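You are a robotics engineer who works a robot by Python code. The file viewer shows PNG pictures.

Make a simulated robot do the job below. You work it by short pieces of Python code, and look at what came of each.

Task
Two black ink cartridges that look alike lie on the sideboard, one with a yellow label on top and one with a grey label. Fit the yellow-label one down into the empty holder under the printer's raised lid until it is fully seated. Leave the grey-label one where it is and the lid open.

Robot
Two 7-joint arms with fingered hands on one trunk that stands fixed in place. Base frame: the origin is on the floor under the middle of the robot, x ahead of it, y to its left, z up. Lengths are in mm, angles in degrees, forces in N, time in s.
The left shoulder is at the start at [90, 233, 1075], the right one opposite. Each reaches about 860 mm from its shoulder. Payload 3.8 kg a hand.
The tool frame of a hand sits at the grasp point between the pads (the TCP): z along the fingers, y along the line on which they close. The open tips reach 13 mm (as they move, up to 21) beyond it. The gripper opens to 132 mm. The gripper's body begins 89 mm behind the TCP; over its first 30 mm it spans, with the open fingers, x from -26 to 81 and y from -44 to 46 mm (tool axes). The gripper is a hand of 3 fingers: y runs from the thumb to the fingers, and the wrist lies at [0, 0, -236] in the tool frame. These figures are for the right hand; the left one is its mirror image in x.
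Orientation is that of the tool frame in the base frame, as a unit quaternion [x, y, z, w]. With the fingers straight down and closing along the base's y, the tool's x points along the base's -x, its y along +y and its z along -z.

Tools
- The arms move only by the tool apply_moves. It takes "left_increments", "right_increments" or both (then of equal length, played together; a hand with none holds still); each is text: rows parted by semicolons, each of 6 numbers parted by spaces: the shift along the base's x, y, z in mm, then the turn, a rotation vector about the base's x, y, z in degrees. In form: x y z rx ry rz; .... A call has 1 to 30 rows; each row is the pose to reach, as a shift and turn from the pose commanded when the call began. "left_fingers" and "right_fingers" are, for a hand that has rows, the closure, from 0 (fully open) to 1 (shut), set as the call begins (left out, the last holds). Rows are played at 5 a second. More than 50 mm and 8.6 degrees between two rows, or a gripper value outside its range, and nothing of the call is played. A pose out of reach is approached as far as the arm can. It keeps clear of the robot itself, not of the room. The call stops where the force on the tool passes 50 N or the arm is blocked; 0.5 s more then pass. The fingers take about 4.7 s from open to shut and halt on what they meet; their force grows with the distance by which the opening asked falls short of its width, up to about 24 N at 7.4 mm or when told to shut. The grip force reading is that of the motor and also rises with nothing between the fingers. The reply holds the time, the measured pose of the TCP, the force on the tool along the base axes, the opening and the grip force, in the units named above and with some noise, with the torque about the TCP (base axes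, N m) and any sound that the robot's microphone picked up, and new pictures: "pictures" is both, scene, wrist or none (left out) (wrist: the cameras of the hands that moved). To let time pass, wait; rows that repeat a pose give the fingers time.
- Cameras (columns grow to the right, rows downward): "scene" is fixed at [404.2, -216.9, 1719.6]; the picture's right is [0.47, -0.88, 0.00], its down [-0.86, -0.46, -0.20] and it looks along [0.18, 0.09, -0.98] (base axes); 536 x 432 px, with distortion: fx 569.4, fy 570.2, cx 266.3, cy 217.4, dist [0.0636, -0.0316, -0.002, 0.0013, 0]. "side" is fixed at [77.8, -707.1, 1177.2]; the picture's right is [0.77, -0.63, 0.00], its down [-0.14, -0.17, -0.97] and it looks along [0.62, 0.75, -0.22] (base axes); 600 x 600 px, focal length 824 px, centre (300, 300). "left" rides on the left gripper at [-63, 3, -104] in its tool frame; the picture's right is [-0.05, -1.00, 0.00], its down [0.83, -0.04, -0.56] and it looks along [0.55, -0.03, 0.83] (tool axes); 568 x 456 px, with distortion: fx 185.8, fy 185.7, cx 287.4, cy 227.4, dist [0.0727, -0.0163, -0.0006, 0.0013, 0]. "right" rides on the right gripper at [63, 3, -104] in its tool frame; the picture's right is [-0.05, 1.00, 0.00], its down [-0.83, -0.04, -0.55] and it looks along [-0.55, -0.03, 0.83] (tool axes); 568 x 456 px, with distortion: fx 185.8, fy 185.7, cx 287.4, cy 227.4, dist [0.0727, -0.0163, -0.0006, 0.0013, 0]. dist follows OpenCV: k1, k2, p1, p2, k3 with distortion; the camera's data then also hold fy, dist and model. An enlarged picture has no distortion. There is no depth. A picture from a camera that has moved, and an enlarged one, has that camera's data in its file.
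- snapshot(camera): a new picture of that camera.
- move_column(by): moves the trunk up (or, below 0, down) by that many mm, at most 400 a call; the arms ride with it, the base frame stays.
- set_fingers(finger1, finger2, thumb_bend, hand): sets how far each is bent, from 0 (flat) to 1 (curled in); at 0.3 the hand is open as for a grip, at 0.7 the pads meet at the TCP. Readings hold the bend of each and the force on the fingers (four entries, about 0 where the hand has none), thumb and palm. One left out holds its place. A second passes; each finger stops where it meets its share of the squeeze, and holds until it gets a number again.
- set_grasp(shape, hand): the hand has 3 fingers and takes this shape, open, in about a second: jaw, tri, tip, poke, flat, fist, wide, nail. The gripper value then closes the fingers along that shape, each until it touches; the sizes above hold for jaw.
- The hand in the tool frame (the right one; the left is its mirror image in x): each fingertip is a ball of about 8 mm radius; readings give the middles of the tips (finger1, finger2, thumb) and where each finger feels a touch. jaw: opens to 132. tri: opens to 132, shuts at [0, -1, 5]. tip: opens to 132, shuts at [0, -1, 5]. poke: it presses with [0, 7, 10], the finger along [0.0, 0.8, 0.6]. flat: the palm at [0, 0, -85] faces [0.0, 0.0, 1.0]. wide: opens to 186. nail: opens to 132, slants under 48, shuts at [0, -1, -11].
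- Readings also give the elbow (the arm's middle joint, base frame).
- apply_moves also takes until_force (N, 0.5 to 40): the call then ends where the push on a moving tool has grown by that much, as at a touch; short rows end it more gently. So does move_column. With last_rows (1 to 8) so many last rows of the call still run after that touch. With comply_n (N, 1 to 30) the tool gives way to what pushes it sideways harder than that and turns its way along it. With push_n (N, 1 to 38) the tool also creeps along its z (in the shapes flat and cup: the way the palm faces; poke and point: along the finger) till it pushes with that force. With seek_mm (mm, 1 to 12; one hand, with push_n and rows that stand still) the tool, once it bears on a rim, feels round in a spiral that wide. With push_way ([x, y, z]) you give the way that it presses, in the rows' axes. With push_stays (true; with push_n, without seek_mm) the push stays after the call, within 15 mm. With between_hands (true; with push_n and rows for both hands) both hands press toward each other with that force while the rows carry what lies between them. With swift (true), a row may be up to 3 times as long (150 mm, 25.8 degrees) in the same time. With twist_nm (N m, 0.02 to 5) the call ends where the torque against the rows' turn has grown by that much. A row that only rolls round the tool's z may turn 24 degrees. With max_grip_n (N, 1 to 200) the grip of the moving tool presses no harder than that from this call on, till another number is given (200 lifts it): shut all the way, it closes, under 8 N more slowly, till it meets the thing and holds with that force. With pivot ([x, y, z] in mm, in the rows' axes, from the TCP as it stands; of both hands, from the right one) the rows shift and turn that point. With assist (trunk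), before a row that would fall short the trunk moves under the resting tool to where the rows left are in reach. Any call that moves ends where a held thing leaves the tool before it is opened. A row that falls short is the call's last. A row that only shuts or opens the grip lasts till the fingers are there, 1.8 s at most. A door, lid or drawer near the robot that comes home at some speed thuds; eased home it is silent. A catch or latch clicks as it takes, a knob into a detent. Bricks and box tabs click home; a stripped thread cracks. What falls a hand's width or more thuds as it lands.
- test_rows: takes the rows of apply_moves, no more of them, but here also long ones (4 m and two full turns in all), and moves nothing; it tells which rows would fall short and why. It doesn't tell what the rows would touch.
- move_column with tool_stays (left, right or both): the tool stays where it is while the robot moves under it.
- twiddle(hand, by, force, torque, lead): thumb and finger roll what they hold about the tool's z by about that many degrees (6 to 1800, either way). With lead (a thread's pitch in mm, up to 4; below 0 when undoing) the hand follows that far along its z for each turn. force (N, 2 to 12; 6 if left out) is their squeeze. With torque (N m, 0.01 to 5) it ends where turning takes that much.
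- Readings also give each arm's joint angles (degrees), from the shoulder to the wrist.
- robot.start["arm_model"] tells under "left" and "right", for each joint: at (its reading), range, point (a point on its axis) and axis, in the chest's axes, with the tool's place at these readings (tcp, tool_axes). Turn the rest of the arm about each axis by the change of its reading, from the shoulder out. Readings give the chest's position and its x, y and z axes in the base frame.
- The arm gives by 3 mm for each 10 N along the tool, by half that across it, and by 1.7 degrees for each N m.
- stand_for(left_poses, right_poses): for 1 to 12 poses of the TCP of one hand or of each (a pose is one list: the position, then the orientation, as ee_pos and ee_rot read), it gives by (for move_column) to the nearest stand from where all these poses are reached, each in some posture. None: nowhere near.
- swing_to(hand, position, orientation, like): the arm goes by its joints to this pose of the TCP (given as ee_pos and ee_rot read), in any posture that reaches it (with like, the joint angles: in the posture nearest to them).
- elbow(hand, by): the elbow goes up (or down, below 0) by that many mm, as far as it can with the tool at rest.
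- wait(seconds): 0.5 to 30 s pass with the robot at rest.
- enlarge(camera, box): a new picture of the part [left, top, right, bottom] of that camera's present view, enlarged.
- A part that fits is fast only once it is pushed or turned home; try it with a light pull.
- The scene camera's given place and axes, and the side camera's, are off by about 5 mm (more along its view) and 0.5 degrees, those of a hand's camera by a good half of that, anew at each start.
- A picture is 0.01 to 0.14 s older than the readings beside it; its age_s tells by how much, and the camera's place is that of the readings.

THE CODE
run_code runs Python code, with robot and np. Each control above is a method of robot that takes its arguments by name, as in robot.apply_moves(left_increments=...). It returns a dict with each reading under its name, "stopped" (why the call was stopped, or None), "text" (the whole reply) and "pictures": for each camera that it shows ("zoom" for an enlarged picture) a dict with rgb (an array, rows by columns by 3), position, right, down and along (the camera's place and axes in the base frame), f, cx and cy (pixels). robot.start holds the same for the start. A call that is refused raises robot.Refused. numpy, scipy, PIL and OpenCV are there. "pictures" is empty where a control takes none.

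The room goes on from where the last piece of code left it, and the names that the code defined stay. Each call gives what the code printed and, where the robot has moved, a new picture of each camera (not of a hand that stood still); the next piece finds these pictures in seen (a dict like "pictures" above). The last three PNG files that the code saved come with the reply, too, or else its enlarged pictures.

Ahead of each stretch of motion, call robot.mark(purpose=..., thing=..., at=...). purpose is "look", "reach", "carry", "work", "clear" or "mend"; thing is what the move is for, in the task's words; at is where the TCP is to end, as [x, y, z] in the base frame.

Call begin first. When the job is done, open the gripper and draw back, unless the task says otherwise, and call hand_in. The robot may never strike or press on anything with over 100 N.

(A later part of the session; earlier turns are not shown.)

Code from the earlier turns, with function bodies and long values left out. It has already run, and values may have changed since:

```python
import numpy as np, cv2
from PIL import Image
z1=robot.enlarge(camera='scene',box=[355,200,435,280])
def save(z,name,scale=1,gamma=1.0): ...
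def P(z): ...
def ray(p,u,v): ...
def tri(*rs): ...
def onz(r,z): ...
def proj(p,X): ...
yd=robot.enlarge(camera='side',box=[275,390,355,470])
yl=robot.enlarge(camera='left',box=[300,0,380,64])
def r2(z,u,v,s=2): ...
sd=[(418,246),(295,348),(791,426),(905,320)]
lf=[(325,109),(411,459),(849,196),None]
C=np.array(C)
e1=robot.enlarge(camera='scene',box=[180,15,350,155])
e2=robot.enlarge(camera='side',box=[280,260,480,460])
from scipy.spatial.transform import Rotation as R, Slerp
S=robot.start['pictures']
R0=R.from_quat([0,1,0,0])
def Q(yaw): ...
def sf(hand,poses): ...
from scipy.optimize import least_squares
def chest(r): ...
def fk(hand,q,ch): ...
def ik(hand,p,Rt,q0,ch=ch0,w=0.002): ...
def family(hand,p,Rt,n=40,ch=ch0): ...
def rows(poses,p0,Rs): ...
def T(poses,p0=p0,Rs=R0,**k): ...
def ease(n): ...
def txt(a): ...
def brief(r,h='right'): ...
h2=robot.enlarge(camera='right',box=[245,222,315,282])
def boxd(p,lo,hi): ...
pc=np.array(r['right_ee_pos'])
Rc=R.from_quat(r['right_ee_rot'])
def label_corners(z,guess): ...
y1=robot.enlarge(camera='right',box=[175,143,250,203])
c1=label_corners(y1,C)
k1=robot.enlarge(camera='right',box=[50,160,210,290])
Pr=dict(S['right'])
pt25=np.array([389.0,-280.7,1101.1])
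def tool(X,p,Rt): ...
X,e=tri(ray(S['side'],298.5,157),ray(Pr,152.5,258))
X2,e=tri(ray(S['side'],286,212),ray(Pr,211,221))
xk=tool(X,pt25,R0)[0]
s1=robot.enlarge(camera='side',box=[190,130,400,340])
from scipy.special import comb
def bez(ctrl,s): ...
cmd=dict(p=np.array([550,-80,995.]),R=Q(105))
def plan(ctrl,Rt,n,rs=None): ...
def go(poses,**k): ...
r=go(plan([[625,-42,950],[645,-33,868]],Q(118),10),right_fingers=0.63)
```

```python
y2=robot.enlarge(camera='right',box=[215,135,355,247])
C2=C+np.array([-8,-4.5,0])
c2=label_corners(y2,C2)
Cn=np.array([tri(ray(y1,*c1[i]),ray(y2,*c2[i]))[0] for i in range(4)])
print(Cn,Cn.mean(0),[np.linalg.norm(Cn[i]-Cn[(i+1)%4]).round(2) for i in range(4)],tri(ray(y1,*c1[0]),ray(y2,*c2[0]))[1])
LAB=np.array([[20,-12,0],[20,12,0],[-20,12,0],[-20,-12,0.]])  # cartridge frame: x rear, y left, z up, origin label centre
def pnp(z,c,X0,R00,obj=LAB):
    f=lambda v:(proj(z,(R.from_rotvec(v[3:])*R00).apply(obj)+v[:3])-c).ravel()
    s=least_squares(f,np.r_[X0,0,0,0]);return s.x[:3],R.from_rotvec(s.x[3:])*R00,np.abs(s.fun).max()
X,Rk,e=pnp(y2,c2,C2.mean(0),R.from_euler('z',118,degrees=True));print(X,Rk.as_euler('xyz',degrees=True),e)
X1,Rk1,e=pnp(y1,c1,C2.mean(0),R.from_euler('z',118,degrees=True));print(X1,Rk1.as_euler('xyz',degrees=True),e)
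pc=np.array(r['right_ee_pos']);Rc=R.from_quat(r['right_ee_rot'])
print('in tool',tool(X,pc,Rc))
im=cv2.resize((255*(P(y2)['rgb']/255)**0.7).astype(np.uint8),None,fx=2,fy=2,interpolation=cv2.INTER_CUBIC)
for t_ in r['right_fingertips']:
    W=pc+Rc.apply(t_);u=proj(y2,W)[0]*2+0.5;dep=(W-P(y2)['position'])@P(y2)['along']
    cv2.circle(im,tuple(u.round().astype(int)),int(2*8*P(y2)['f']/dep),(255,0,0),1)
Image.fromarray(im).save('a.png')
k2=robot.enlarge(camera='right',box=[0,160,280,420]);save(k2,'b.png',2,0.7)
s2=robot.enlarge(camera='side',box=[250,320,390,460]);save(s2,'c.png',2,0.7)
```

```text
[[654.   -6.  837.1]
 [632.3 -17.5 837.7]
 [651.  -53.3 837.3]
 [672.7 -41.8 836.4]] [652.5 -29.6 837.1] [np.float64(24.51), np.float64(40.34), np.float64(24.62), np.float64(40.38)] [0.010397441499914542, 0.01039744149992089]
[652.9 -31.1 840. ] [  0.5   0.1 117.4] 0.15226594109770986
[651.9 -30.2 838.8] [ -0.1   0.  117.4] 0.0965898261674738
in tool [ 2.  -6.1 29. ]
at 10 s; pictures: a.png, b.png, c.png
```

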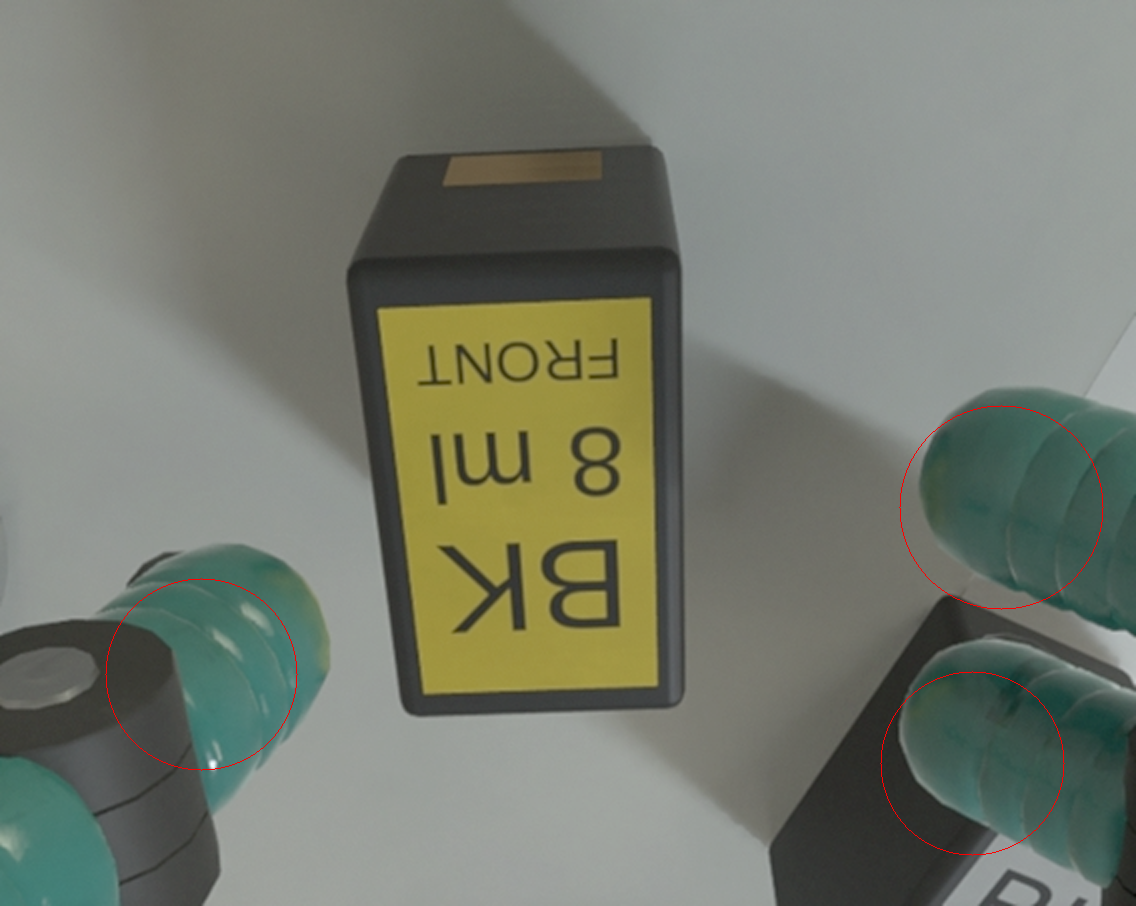

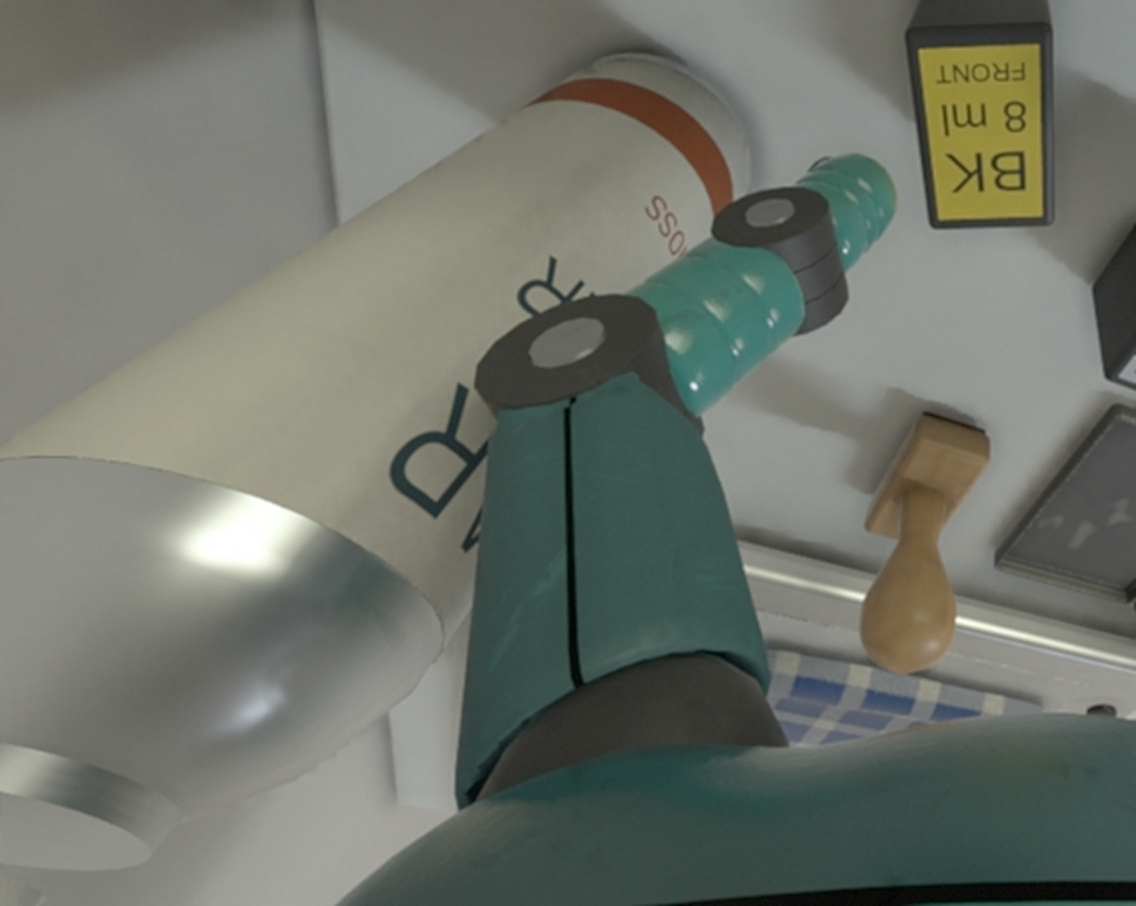

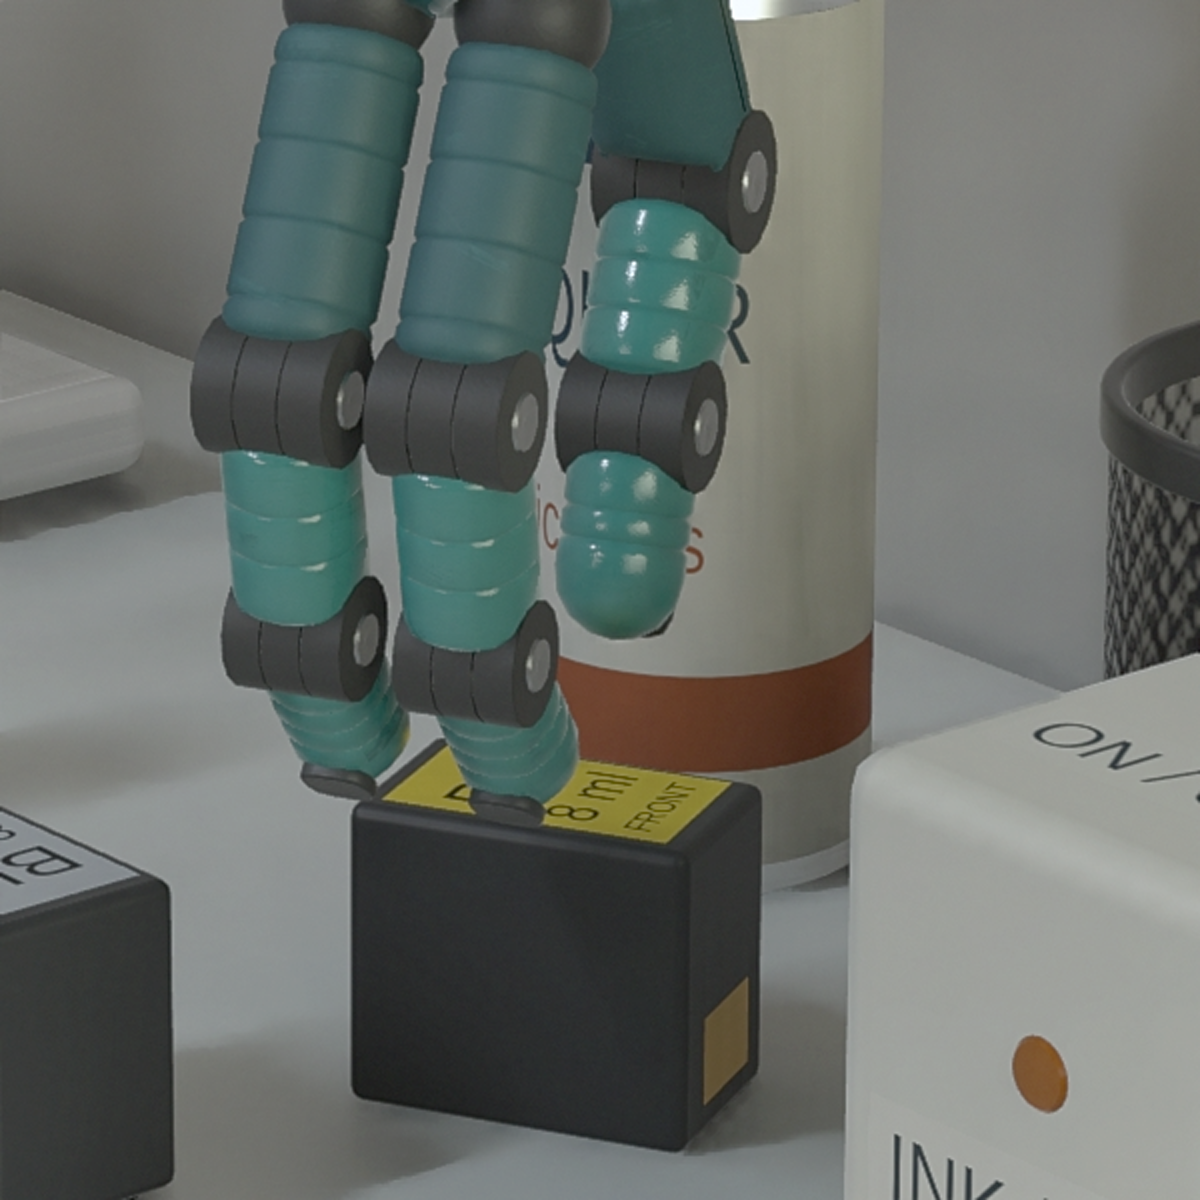

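```python
tl=[r2(k1,300,426),r2(k1,684,187),r2(k1,620,612),r2(k1,878,355),r2(k2,2,444),r2(k2,535,100),r2(k2,455,630)]
def f(v):
    return [abs(np.cross(np.r_[d[:2]/np.linalg.norm(d[:2]),0],np.r_[v[:2]-o[:2],0])[2])-v[2] for o,d in tl]
s=least_squares(f,[731,31,26]);print(s.x,s.fun,tool(np.r_[s.x[:2],900],pc,Rc))
o,d=r2(k2,475,375);o=tool(o,pc,Rc);d=Rc.inv().apply(d);print('knuckle',o+d*(13-o[0])/d[0])
# cartridge size, in label frame
def inlab(uv,axis,val):
    o,d=r2(y2,*uv);o=Rk.inv().apply(o-X);d=Rk.inv().apply(d);return o+d*(val-o[axis])/d[axis]
print('left',inlab((682,480),2,-1.5),'right',inlab((371,480),2,-1.5),'rear',inlab((545,711),2,-0.8),'front bottom',inlab((530,150),0,-24))
# holder inner size from the scene picture
for uv in ((487,218),(700,322),(530,652),(312,546),(464,178),(736,315),(549,697),(272,562)): print(uv,onz(r2(z1,*uv),865))
print(tri(r2(z1,464,178),ray(h2,330,276)),tri(r2(z1,466,306),ray(h2,297.5,218)))
o,d=ray(h2,262,238.5);print('rear wall foot',o+d*(642.5-o[0])/d[0]);o,d=ray(h2,262,270);print('rear wall top',o+d*(642.5-o[0])/d[0])
```

```text
[731.   31.3  26.4] [ 0.  -0.6 -0.6  0.3  0.4  0.1  0.3] [ -16.6 -104.1  -31.2]
knuckle [ 13.  -59.3 -49.9]
left [-1.9 14.8 -1.5] right [ -3.1 -14.8  -1.5] rear [23.1  0.3 -0.8] front bottom [-24.    0.3 -39.3]
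(487, 218) [ 643.4 -303.8  865. ]
(700, 322) [ 644.1 -336.5  865. ]
(530, 652) [ 590.9 -335.5  865. ]
(312, 546) [ 590.  -302.4  865. ]
(464, 178) [ 647.1 -298.4  865. ]
(736, 315) [ 647.3 -340.6  865. ]
(549, 697) [ 586.4 -340.5  865. ]
(272, 562) [ 585.4 -298.4  865. ]
(array([ 647.9, -297.9,  862.1]), [0.8212187147366871, 0.8212187147367161]) (array([ 635.5, -307.9,  846.7]), [0.5874654193682858, 0.5874654193684913])
rear wall foot [ 642.5 -319.7  848.3]
rear wall top [ 642.5 -319.   863.6]
at 10 s; pictures: none, as the robot has not moved
```

```python
dl=Rc.apply([0.5,-7.5,0]);dl[2]=0
p=cmd['p'].copy()
robot.mark(purpose='reach',thing='yellow-label cartridge',at=(p+dl+[0,0,-36]).round(0).tolist())
r=go(plan([p+dl+[0,0,-8],p+dl+[0,0,-16],p+dl+[0,0,-36]],Q(117.5),7),until_force=5)
y3=robot.enlarge(camera='right',box=[215,150,365,270])
c3=label_corners(y3,Rk.apply(LAB)+X)
X3,Rk3,e=pnp(y3,c3,X,Rk);pc=np.array(r['right_ee_pos']);Rc=R.from_quat(r['right_ee_rot'])
t3=tool(X3,pc,Rc);print(X3,Rk3.as_euler('xyz',degrees=True),e,t3)
if r['stopped'] is None and abs(t3[1]-1.5)<2.5:
    r=go([(cmd['p'],cmd['R'])],right_fingers=1.0,max_grip_n=18)
```

```text
t 11.8 stopped None
  ee_pos [652.9, -30.0, 830.7]
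  ee_rot [0.855, -0.519, -0.003, 0.0]
  ft_force [-0.5, -0.8, 0.8]
  wrist_torque [0.0, -0.01, 0.01]
  grip_width 49.7
  gripper_force 0.0
  finger forces [0.0, 0.0, 0.0, 0.1, 0.0, 0.1]
  fingertips [[11.6, 32.3, 4.9], [-12.4, 32.1, 4.7], [0.3, -32.4, 4.0]]
  joint angles [122.1, 26.5, -90.9, 42.9, -74.7, 83.7, 13.9]
  elbow [413.7, -206.6, 1091.4]
  chest [43.5, -0.2, 1062.3]
[652.5 -31.7 839.1] [  0.3   0.  117.4] 0.158043348616701 [ 1.2  1.2 -8.4]
t 13.4 stopped None
  ee_pos [653.0, -29.9, 831.1]
  ee_rot [0.855, -0.519, -0.002, -0.001]
  ft_force [0.6, 0.4, 0.3]
  wrist_torque [-0.01, 0.02, -0.02]
  grip_width 26.5
  gripper_force 17.4
  finger forces [8.4, 8.4, 0.0, 0.0, 16.7, 0.0]
  fingertips [[12.0, 21.1, 4.6], [-11.6, 20.8, 6.3], [0.0, -21.4, 2.7]]
  joint angles [122.1, 26.5, -90.9, 43.0, -74.7, 83.7, 13.9]
  elbow [412.9, -202.7, 1094.3]
  chest [43.5, -0.1, 1062.3]
at 13 s; pictures: scene, right, side, 061_zoom.png
```

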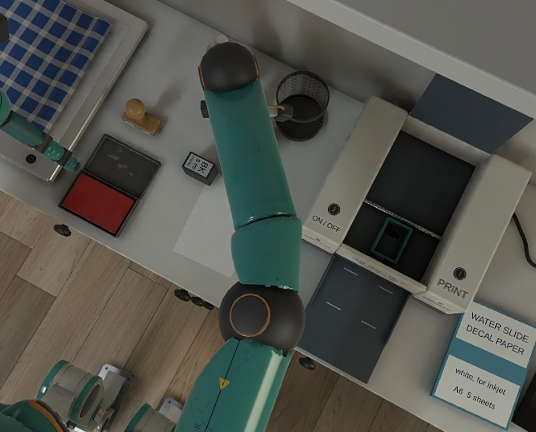

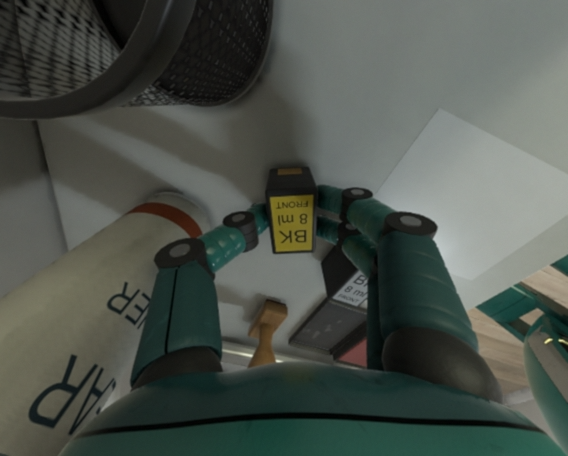

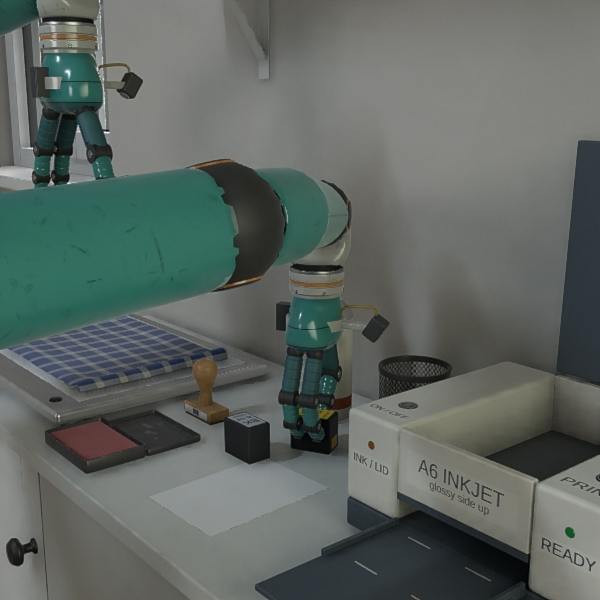

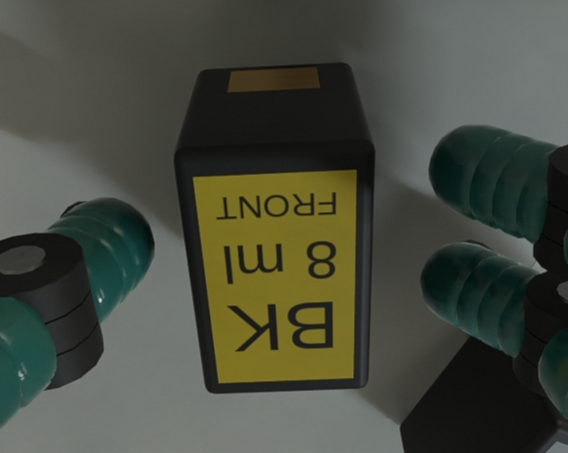

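```python
def inhand(r):
    z=robot.enlarge(camera='right',box=[215,150,365,270])
    pc=np.array(r['right_ee_pos']);Rc=R.from_quat(r['right_ee_rot'])
    Xg=pc+Rc.apply(t3);Rg=Rc*R0.inv()
    c=label_corners(z,Rg.apply(LAB)+Xg)
    Xc,Rk_,e=pnp(z,c,Xg,Rg)
    print('cartridge top',Xc,'euler',Rk_.as_euler('xyz',degrees=True),'err',round(e,2),'in tool',tool(Xc,pc,Rc),(Rg.inv()*Rk_).as_euler('xyz',degrees=True))
    return z,Xc,Rk_
inhand(r)
ps=plan([[645,-34,950],[630,-45,1000],[615,-150,988],[618,-265,970]],Q(0),26,rs=lambda s:np.clip((s-0.12)/0.88,0,1))
for p_,R_ in ps[::2]: print(p_,(R_*R0.inv()).as_euler('xyz',degrees=True)[2].round(0))
print(max((ps[i+1][1]*ps[i][1].inv()).magnitude() for i in range(len(ps)-1))*57.3)
tr=robot.test_rows(right_increments=rows(ps,cmd['p'],cmd['R']))['text'];print(tr)
if tr.startswith('every row'):
    robot.mark(purpose='carry',thing='yellow-label cartridge',at=[618,-319,885])
    r=go(ps)
    g1=inhand(r)
```

```text
cartridge top [650.7 -32.7 839.4] euler [ -0.7  -0.  117.3] err 0.4 in tool [ 1.3  3.3 -8.3] [-0.7  0.2 -0.1]
[651.7 -30.  834. ] 117.0
[650.8 -30.6 848.8] 117.0
[648.8 -32.2 873.9] 117.0
[645.6 -36.  903.4] 110.0
[641.3 -44.  932.1] 97.0
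[636.1 -58.6 955.8] 82.0
[630.6 -81.3 972.1] 67.0
[ 625.5 -112.   980.7] 51.0
[ 621.5 -148.5  982.7] 37.0
[ 618.9 -186.6  980.5] 24.0
[ 617.8 -221.4  976.4] 13.0
[ 617.7 -248.1  972.6] 5.0
[ 618.  -263.   970.3] 1.0
7.688606821557553
every row is in reach
right fingertips at the last pose, as now bent (base frame): [[606.0, -244.0, 965.0], [630.0, -244.0, 965.0], [618.0, -286.0, 967.0]]
t 15.8 stopped stopped in row 10 (right hand): the held thing left the tool; the commanded pose is now the measured one
  ee_pos [639.3, -47.5, 937.8]
  ee_rot [0.724, -0.69, -0.001, 0.0]
  ft_force [0.1, 0.4, -0.2]
  wrist_torque [-0.01, -0.02, 0.01]
  grip_width 0.1
  gripper_force 0.4
  finger forces [0.0, 0.0, 0.0, 0.0, 0.1, 0.1]
  fingertips [[12.2, 9.2, 5.3], [-12.2, 8.7, 4.5], [0.3, -9.6, 4.3]]
  joint angles [131.1, 33.5, -89.6, 49.2, -70.9, 91.9, 40.3]
  elbow [405.1, -231.1, 1153.6]
  chest [43.6, 0.0, 1062.3]
Traceback (most recent call last):
  File "code21", line 18, in <module>
    g1=inhand(r)
  File "code21", line 6, in inhand
    c=label_corners(z,Rg.apply(LAB)+Xg)
  File "code15", line 12, in label_corners
    assert len(ap)==4,ap
           ^^^^^^^^^^
AssertionError: [[567. 128.]
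 [485. 452.]
 [  0. 404.]
 [  0.   0.]
 [277.   0.]]
at 16 s; pictures: scene, right, side, 064_zoom.png, 067_zoom.png
```

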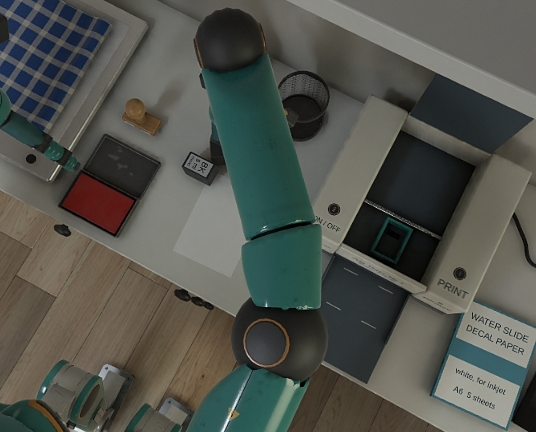

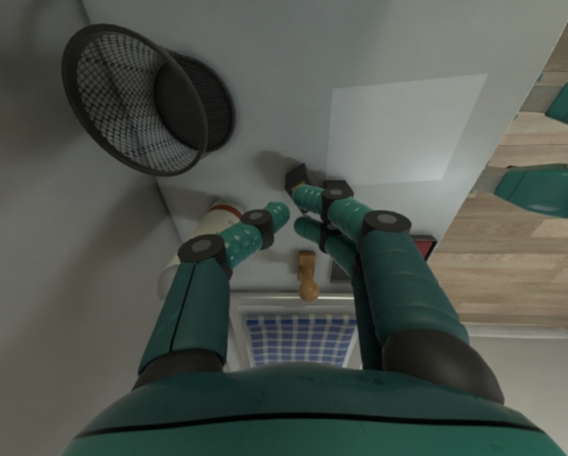

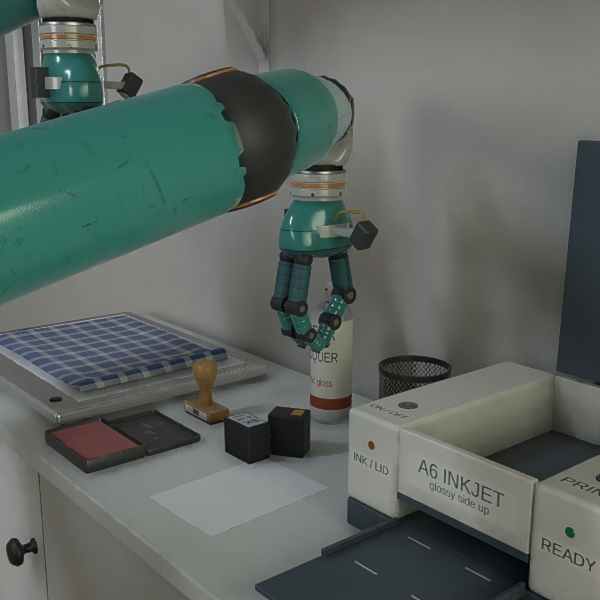

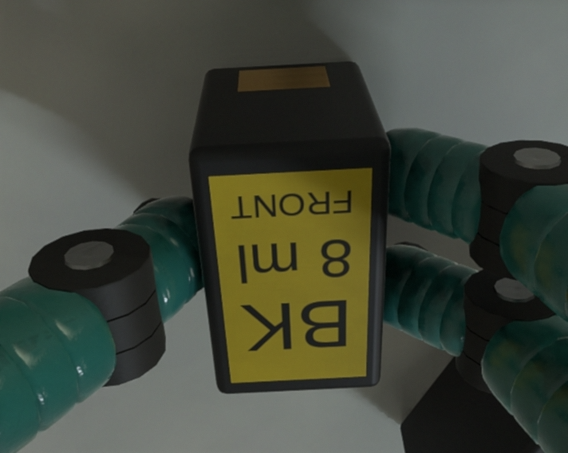

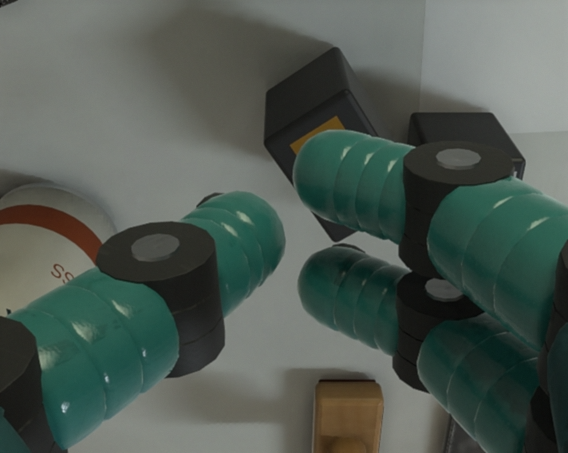

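```python
print(r['text'])
m1=robot.enlarge(camera='side',box=[215,370,335,490]);save(m1,'a.png',2,0.55)
m2=robot.enlarge(camera='right',box=[270,150,350,220]);save(m2,'b.png',2,0.55)
m3=robot.enlarge(camera='left',box=[360,0,470,85]);save(m3,'c.png',2,0.55)
```

```text
time: 15.8
left_ee_pos: [464.8, 148.8, 1083.1]
left_ee_rot: [0.0, 1.0, 0.0, -0.001]
left_ft_force: [0.9, 0.7, 0.6]
left_wrist_torque: [-0.02, -0.01, 0.0]
left_grip_width: 131.7
left_gripper_force: 0.1
left_shape: jaw
left_bend: [0.3, 0.3, 0.3]
left_finger forces: [0.0, 0.1, 0.0, 0.0, 0.0, 0.0]
left_fingertips: [[-11.9, 74.6, 4.7], [11.6, 73.4, 5.5], [-0.5, -75.0, 3.8]]
left_joint angles: [140.6, 67.1, -75.1, 97.2, -61.0, 105.9, -24.1]
left_elbow: [326.6, 397.7, 1225.9]
right_ee_pos: [639.3, -47.5, 937.8]
right_ee_rot: [0.724, -0.69, -0.001, 0.0]
right_ft_force: [0.1, 0.4, -0.2]
right_wrist_torque: [-0.01, -0.02, 0.01]
right_grip_width: 0.1
right_gripper_force: 0.4
right_shape: jaw
right_bend: [0.69, 0.69, 0.7]
right_finger forces: [0.0, 0.0, 0.0, 0.0, 0.1, 0.1]
right_fingertips: [[12.2, 9.2, 5.3], [-12.2, 8.7, 4.5], [0.3, -9.6, 4.3]]
right_joint angles: [131.1, 33.5, -89.6, 49.2, -70.9, 91.9, 40.3]
right_elbow: [405.1, -231.1, 1153.6]
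right joints allow a turn about the tool's z of: [130.0, -210.0]
trunk travel left (down, up): [-363.0, 118.0]
chest position: [43.6, 0.0, 1062.3]
chest axes: [[0.8835, -0.0001, -0.4684], [0.0, 1.0, -0.0002], [0.4684, 0.0001, 0.8835]]
stopped in row 10 (right hand): the held thing left the tool; the commanded pose is now the measured one
at 16 s; pictures: a.png, b.png, c.png
```

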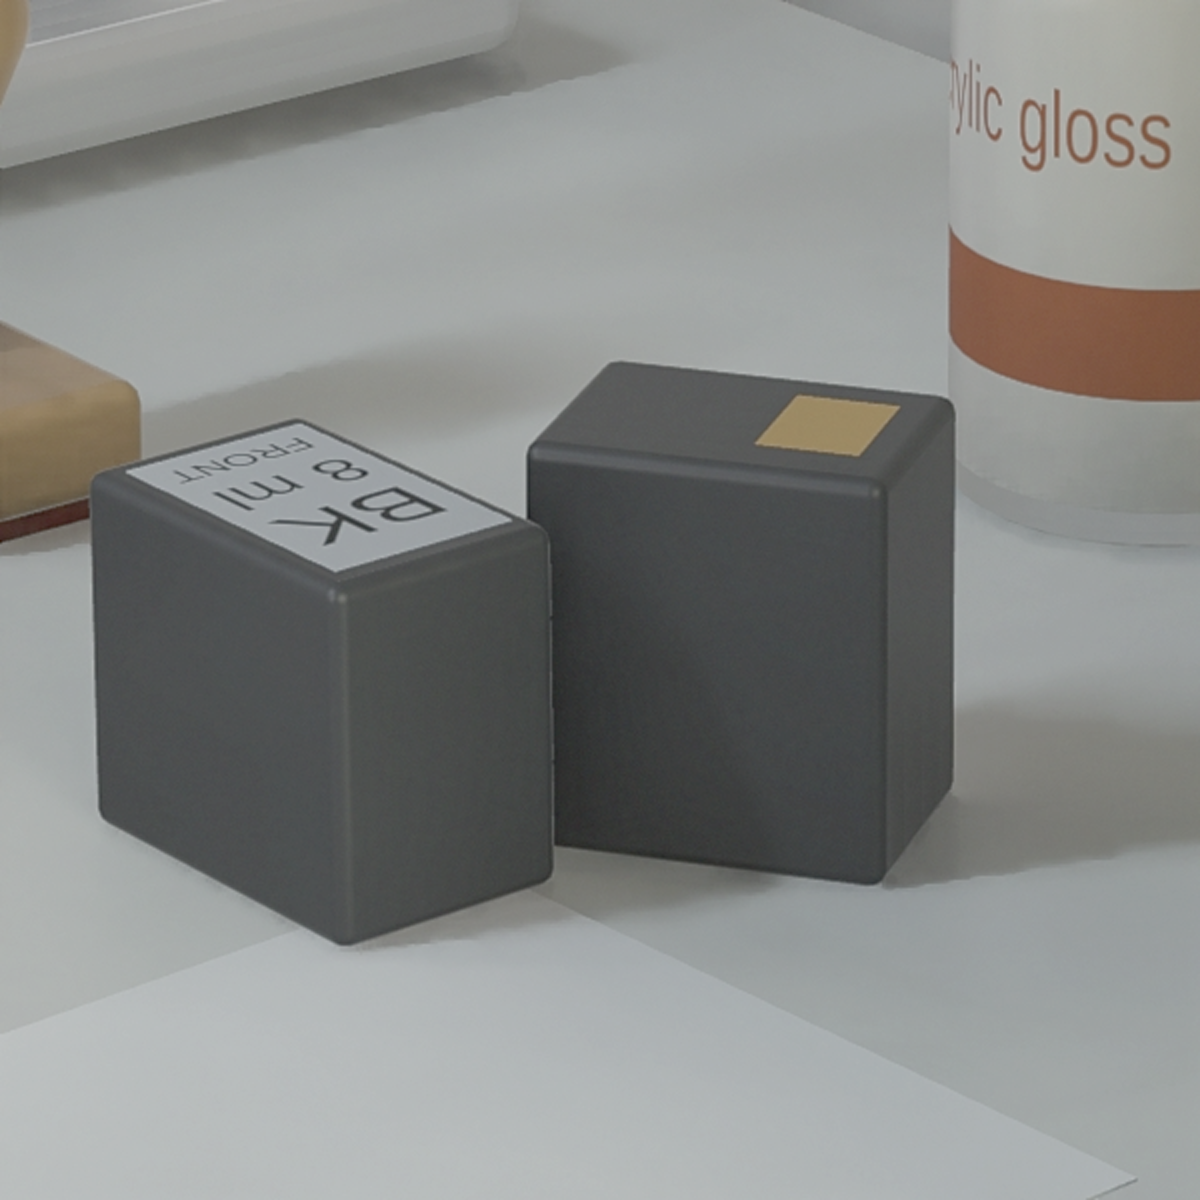

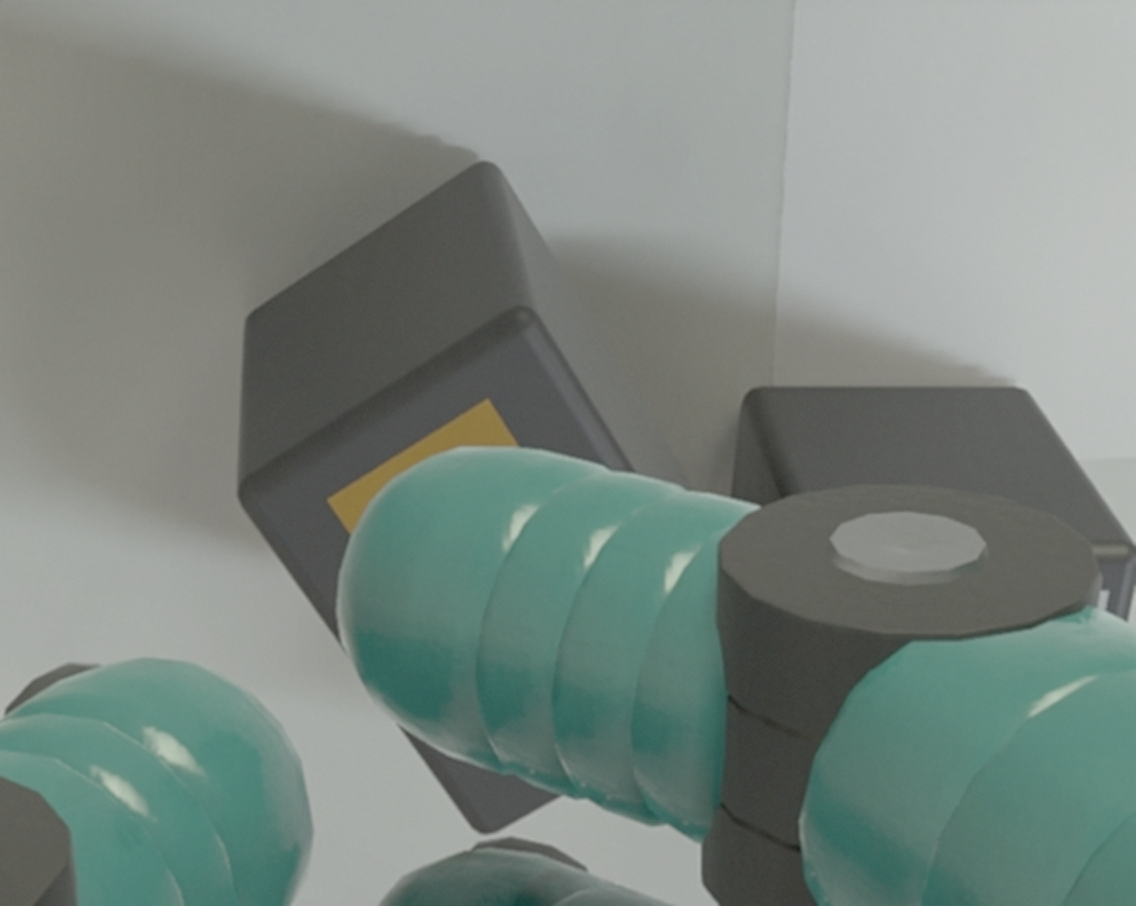

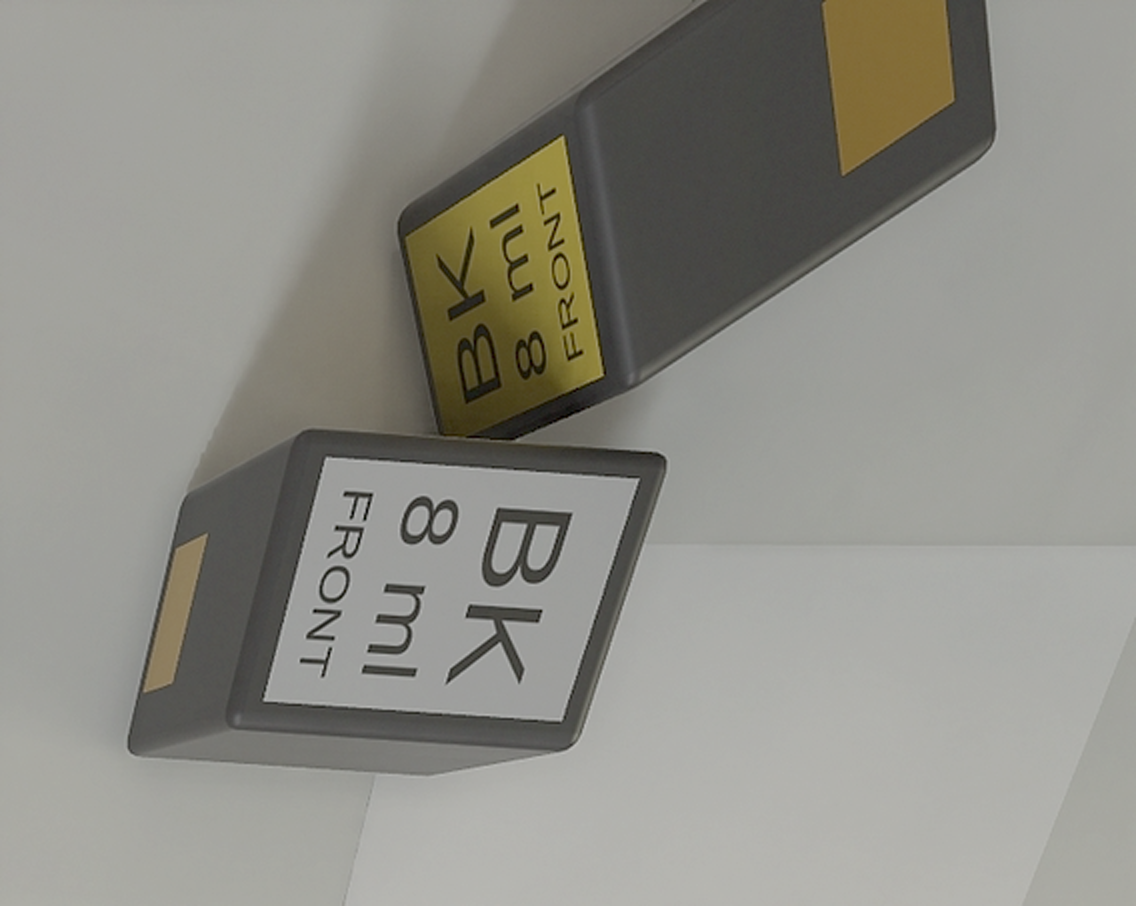

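```python
def px(l): return (np.array(l,float)+0.5)/2-0.5
Rg=R.from_euler('z',122,degrees=True)*R.from_euler('y',90,degrees=True)
Xy,Ry,e=pnp(m3,px([(405,237),(605,377),(565,135)]),np.array([615,-5,822.]),Rg,LAB[[0,2,3]]);print(Xy,Ry.as_matrix().round(2),e)
Xg,Rgr,e=pnp(m3,px([(563,720),(637,478),(326,458),(262,702)]),np.array([580,0,839.]),R.from_euler('z',-90,degrees=True));print('grey',Xg,Rgr.as_euler('xyz',degrees=True),e)
zt=845
for uv in ((238,495),(526,310),(483,835),(328,500),(487,399)): print('right cam',uv,onz(r2(m2,*uv),zt))
for uv in ((487,160),(246,318),(752,387),(1025,388)): print('right cam base',uv,onz(r2(m2,*uv),800))
for uv in ((630,385),(582,92),(998,145),(842,175),(955,101)): print('left cam',uv,onz(r2(m3,*uv),zt))
print(tri(r2(m2,487,399),r2(m1,860,456)),tri(r2(m2,487,399),r2(m3,955,101)),tri(r2(m1,860,456),r2(m3,955,101)))
print('side heights',[ (lambda o,d:(o+d*np.linalg.norm(np.array([621,-47])-o[:2])/np.linalg.norm(d[:2])))(*r2(m1,*uv)) for uv in ((880,482),(880,886))])
```

```text
[608.4  -1.8 824.6] [[ 0.  -0.8 -0.6]
 [ 0.  -0.6  0.8]
 [-1.  -0.   0. ]] 6.821210263296962e-13
grey [578.1   1.6 840.6] [  0.   -0.4 -89.8] 0.7512265791830828
right cam (238, 495) [643.7 -30.9 845. ]
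right cam (526, 310) [619.9 -46.9 845. ]
right cam (483, 835) [621.2   2.6 845. ]
right cam (328, 500) [636.  -30.5 845. ]
right cam (487, 399) [622.8 -39.4 845. ]
right cam base (487, 160) [620.  -47.2 800. ]
right cam base (246, 318) [643.5 -31.6 800. ]
right cam base (752, 387) [591.7 -24.4 800. ]
right cam base (1025, 388) [563.8 -24.3 800. ]
left cam (630, 385) [597.7 -11.6 845. ]
left cam (582, 92) [621.7   4.4 845. ]
left cam (998, 145) [620.  -45.9 845. ]
left cam (842, 175) [616.6 -28.9 845. ]
left cam (955, 101) [623.2 -39.  845. ]
(array([623.3, -40.6, 847.1]), [0.4729243034022553, 0.47292430340232144]) (array([623. , -39.2, 844.8]), [0.26433351275556355, 0.26433351275544015]) (array([623.9, -39.2, 845.9]), [1.001237160818013, 1.0012371608183015])
side heights [array([621.3, -47.2, 846.4]), array([621.3, -47.2, 798.6])]
at 16 s; pictures: none, as the robot has not moved
```

```python
yw=123.5
u_=np.array([np.cos(np.radians(yw)),np.sin(np.radians(yw)),0]);b_=-u_;w_=np.array([u_[1],-u_[0],0])
AB=np.array([634,-39,799.])
th=AB-55*b_+4*w_
hov=th-40.5*w_;hov[2]=872
print(th,hov)
ps=plan([hov+[15,-5,50],hov],Q(yw),11)
print(robot.test_rows(right_increments=rows(ps,cmd['p'],cmd['R']))['text'])
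robot.mark(purpose='mend',thing='yellow-label cartridge',at=(hov+[0,0,-32]).round(0).tolist())
r=go(ps,right_fingers=0.53)
m4=robot.enlarge(camera='right',box=[185,100,345,240]);save(m4,'a.png',2,0.55)
m5=robot.enlarge(camera='side',box=[190,350,330,490]);save(m5,'b.png',2,0.55)
```

```text
[607.    9.1 799. ] [573.2 -13.3 872. ]
every row is in reach
right fingertips at the last pose, as now bent (base frame): [[573.0, -28.0, 867.0], [559.0, -8.0, 867.0], [581.0, -8.0, 868.0]]
t 18.4 stopped None
  ee_pos [574.0, -12.6, 871.4]
  ee_rot [0.881, -0.474, 0.0, 0.0]
  ft_force [0.3, 0.8, -0.8]
  wrist_torque [0.02, 0.04, -0.02]
  grip_width 61.3
  gripper_force 0.0
  finger forces [0.1, 0.0, 0.0, 0.0, 0.0, 0.1]
  fingertips [[11.8, 38.8, 5.4], [-12.1, 39.1, 5.8], [0.3, -39.7, 3.4]]
  joint angles [126.2, 37.9, -88.5, 73.8, -75.7, 83.6, 28.1]
  elbow [405.3, -258.3, 1134.4]
  chest [43.5, -0.1, 1062.3]
at 18 s; pictures: scene, right, side, a.png, b.png
```

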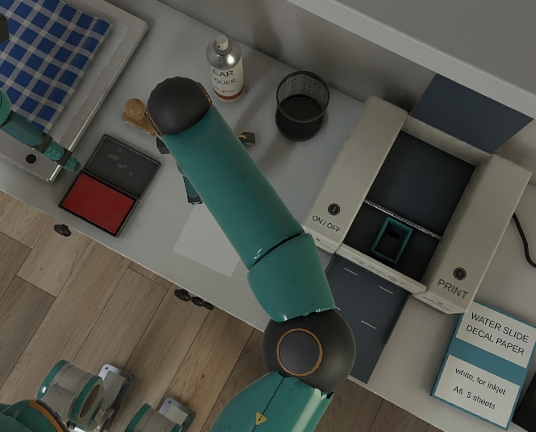

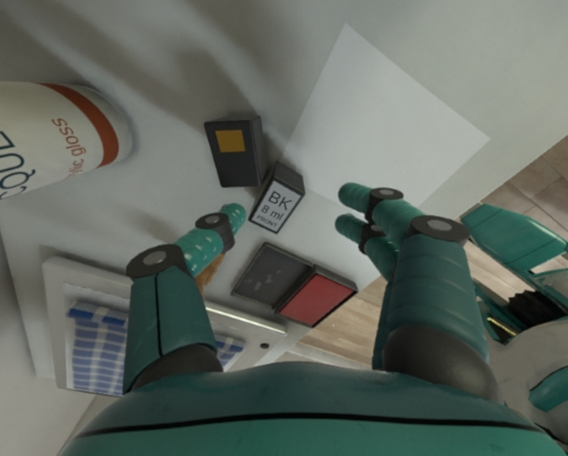

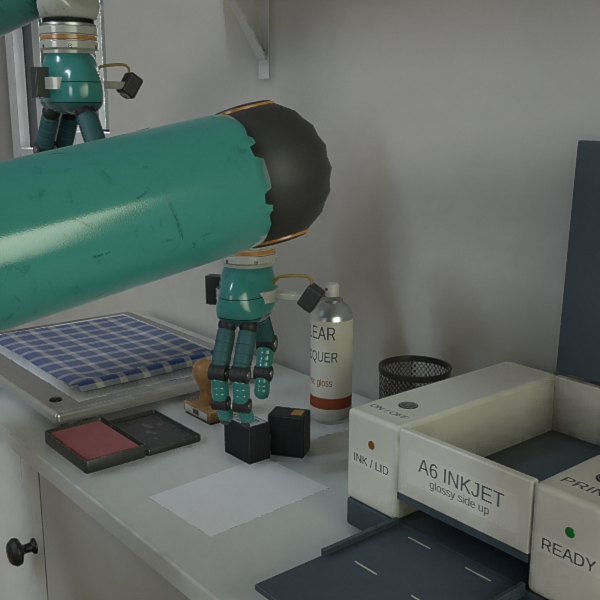

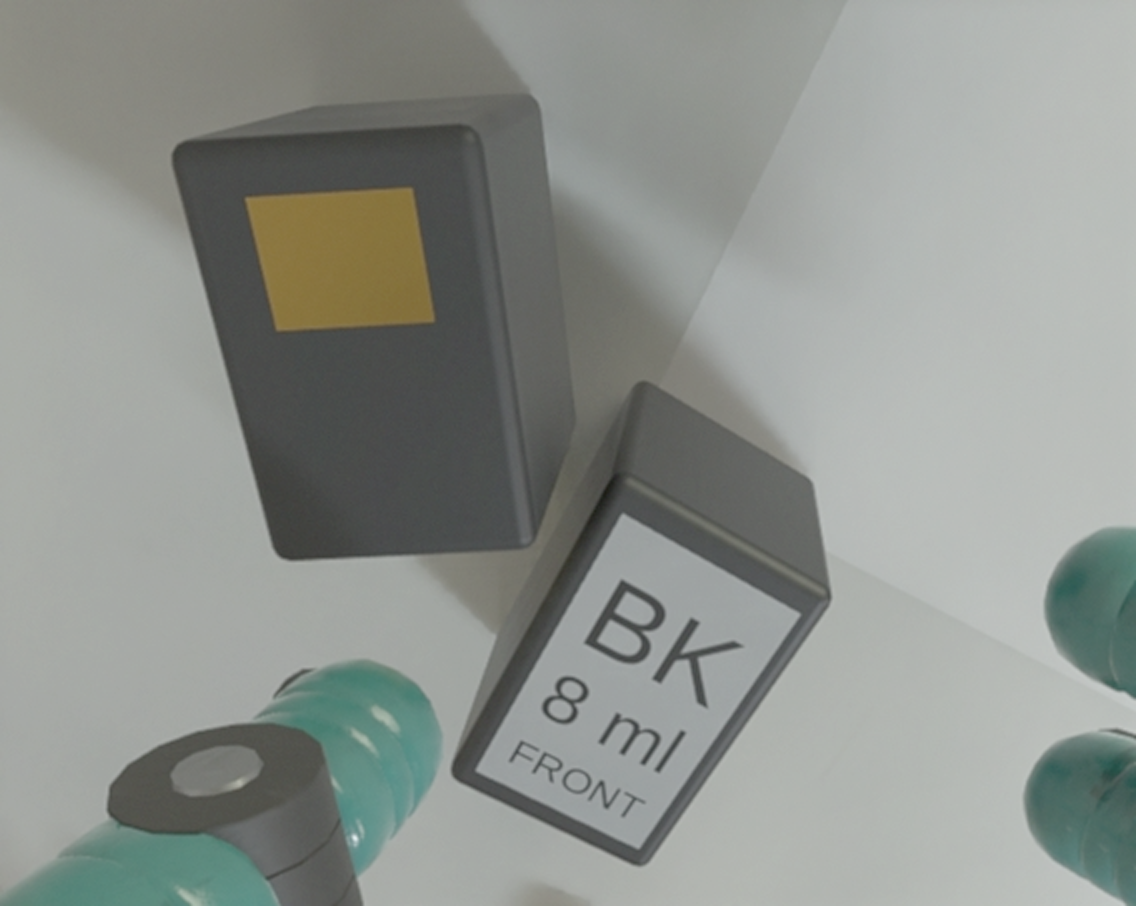

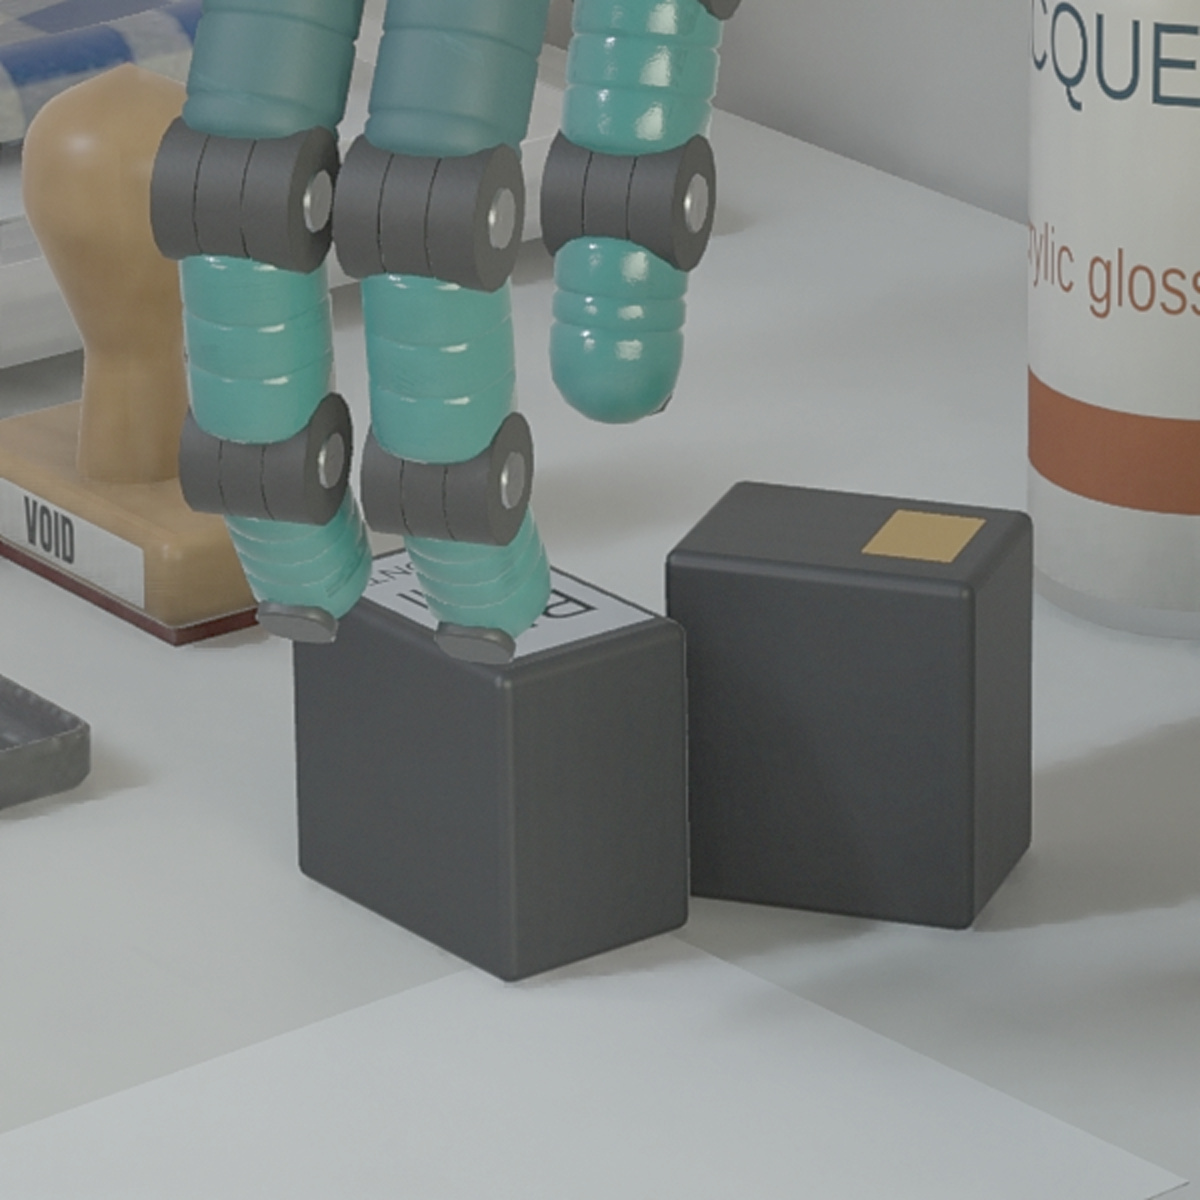

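```python
pc=np.array(r['right_ee_pos']);Rc=R.from_quat(r['right_ee_rot'])
Xg4,Rg4,e=pnp(m4,px([(802,614),(623,513),(476,772),(640,850)]),np.array([580,0,839.]),R.from_euler('z',-90,degrees=True));print('grey',Xg4,Rg4.as_euler('xyz',degrees=True),e)
for a,b in (((413,187),(953,562)),((246,198),(986,520)),((434,322),(861,553)),((276,331),(896,511))): print('pad',tri(r2(m4,*a),r2(m5,*b)))
thb,e=tri(r2(m4,358,738),r2(m5,617,357));print('thumb ball seen',thb,e,'by reading',pc+Rc.apply(r['right_fingertips'][2]))
print('f1',tri(r2(m4,1122,603),r2(m5,490,580)),pc+Rc.apply(r['right_fingertips'][0]))
zt=846
pts=[onz(r2(m4,*uv),zt-0.7) for uv in ((170,143),(480,125),(536,548),(277,561))]
for p_ in pts: print(p_,'s,w from thumb',round((p_-thb)@b_,1),round((p_-thb)@w_,1))
```

```text
grey [578.8  -2.5 840.9] [ -0.2  -1.  -90. ] 0.09653432778804927
pad (array([623.1, -42.3, 847.6]), [0.2483943646113251, 0.24839436461137354])
pad (array([636.1, -33.4, 847.6]), [0.3737889949004065, 0.3737889949003257])
pad (array([616.4, -32. , 847.3]), [0.5184305815087371, 0.5184305815085584])
pad (array([629.5, -23.2, 847.4]), [0.6419623204010458, 0.6419623204010756])
thumb ball seen [605.2   4.7 866.2] [1.1243583683160208, 1.1243583683159828] by reading [607.3   9.  868. ]
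f1 (array([547. , -46.8, 864.8]), [0.6051471876610879, 0.6051471876611105]) [548.1 -43.8 866. ]
[644.5 -33.9 845.3] s,w from thumb 53.9 11.6
[620.2 -49.9 845.3] s,w from thumb 53.8 -17.6
[597.7 -15.5 845.3] s,w from thumb 12.7 -17.4
[622.    0.5 845.3] s,w from thumb 12.7 11.7
at 18 s; pictures: none, as the robot has not moved
```

```python
s0,h0=-54.2,65.3
wp=[(-54.3,61),(-54.3,53),(-54.3,45),(-54,40),(-52.8,38.7),(-49.6,41)]
for a in np.radians([5,10,16,22,28,34,39,44,49,54]):
    hf=41-8*a; wp.append((-49.6*np.cos(a)+hf*np.sin(a),49.6*np.sin(a)+hf*np.cos(a)))
ps=[(cmd['p']+(s_-s0)*b_+np.array([0,0,h_-h0]),cmd['R']) for s_,h_ in wp]
robot.mark(purpose='mend',thing='yellow-label cartridge',at=ps[-1][0].round(0).tolist())
r=go(ps,until_force=5)
m6=robot.enlarge(camera='side',box=[210,350,370,510]);save(m6,'a.png',2,0.55)
```

```text
t 22.5 stopped None
  ee_pos [601.4, -56.0, 866.6]
  ee_rot [0.881, -0.474, 0.0, 0.0]
  ft_force [1.1, -0.6, 0.1]
  wrist_torque [-0.01, 0.0, -0.01]
  grip_width 61.3
  gripper_force 0.1
  finger forces [0.1, 0.1, 0.0, 0.0, 0.1, 0.0]
  fingertips [[11.8, 38.8, 5.4], [-12.1, 39.1, 5.8], [0.3, -39.7, 3.4]]
  joint angles [124.2, 41.1, -88.4, 69.9, -76.3, 84.1, 20.9]
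  elbow [406.8, -283.5, 1128.2]
  chest [43.5, -0.1, 1062.3]
at 23 s; pictures: scene, right, side, a.png
```

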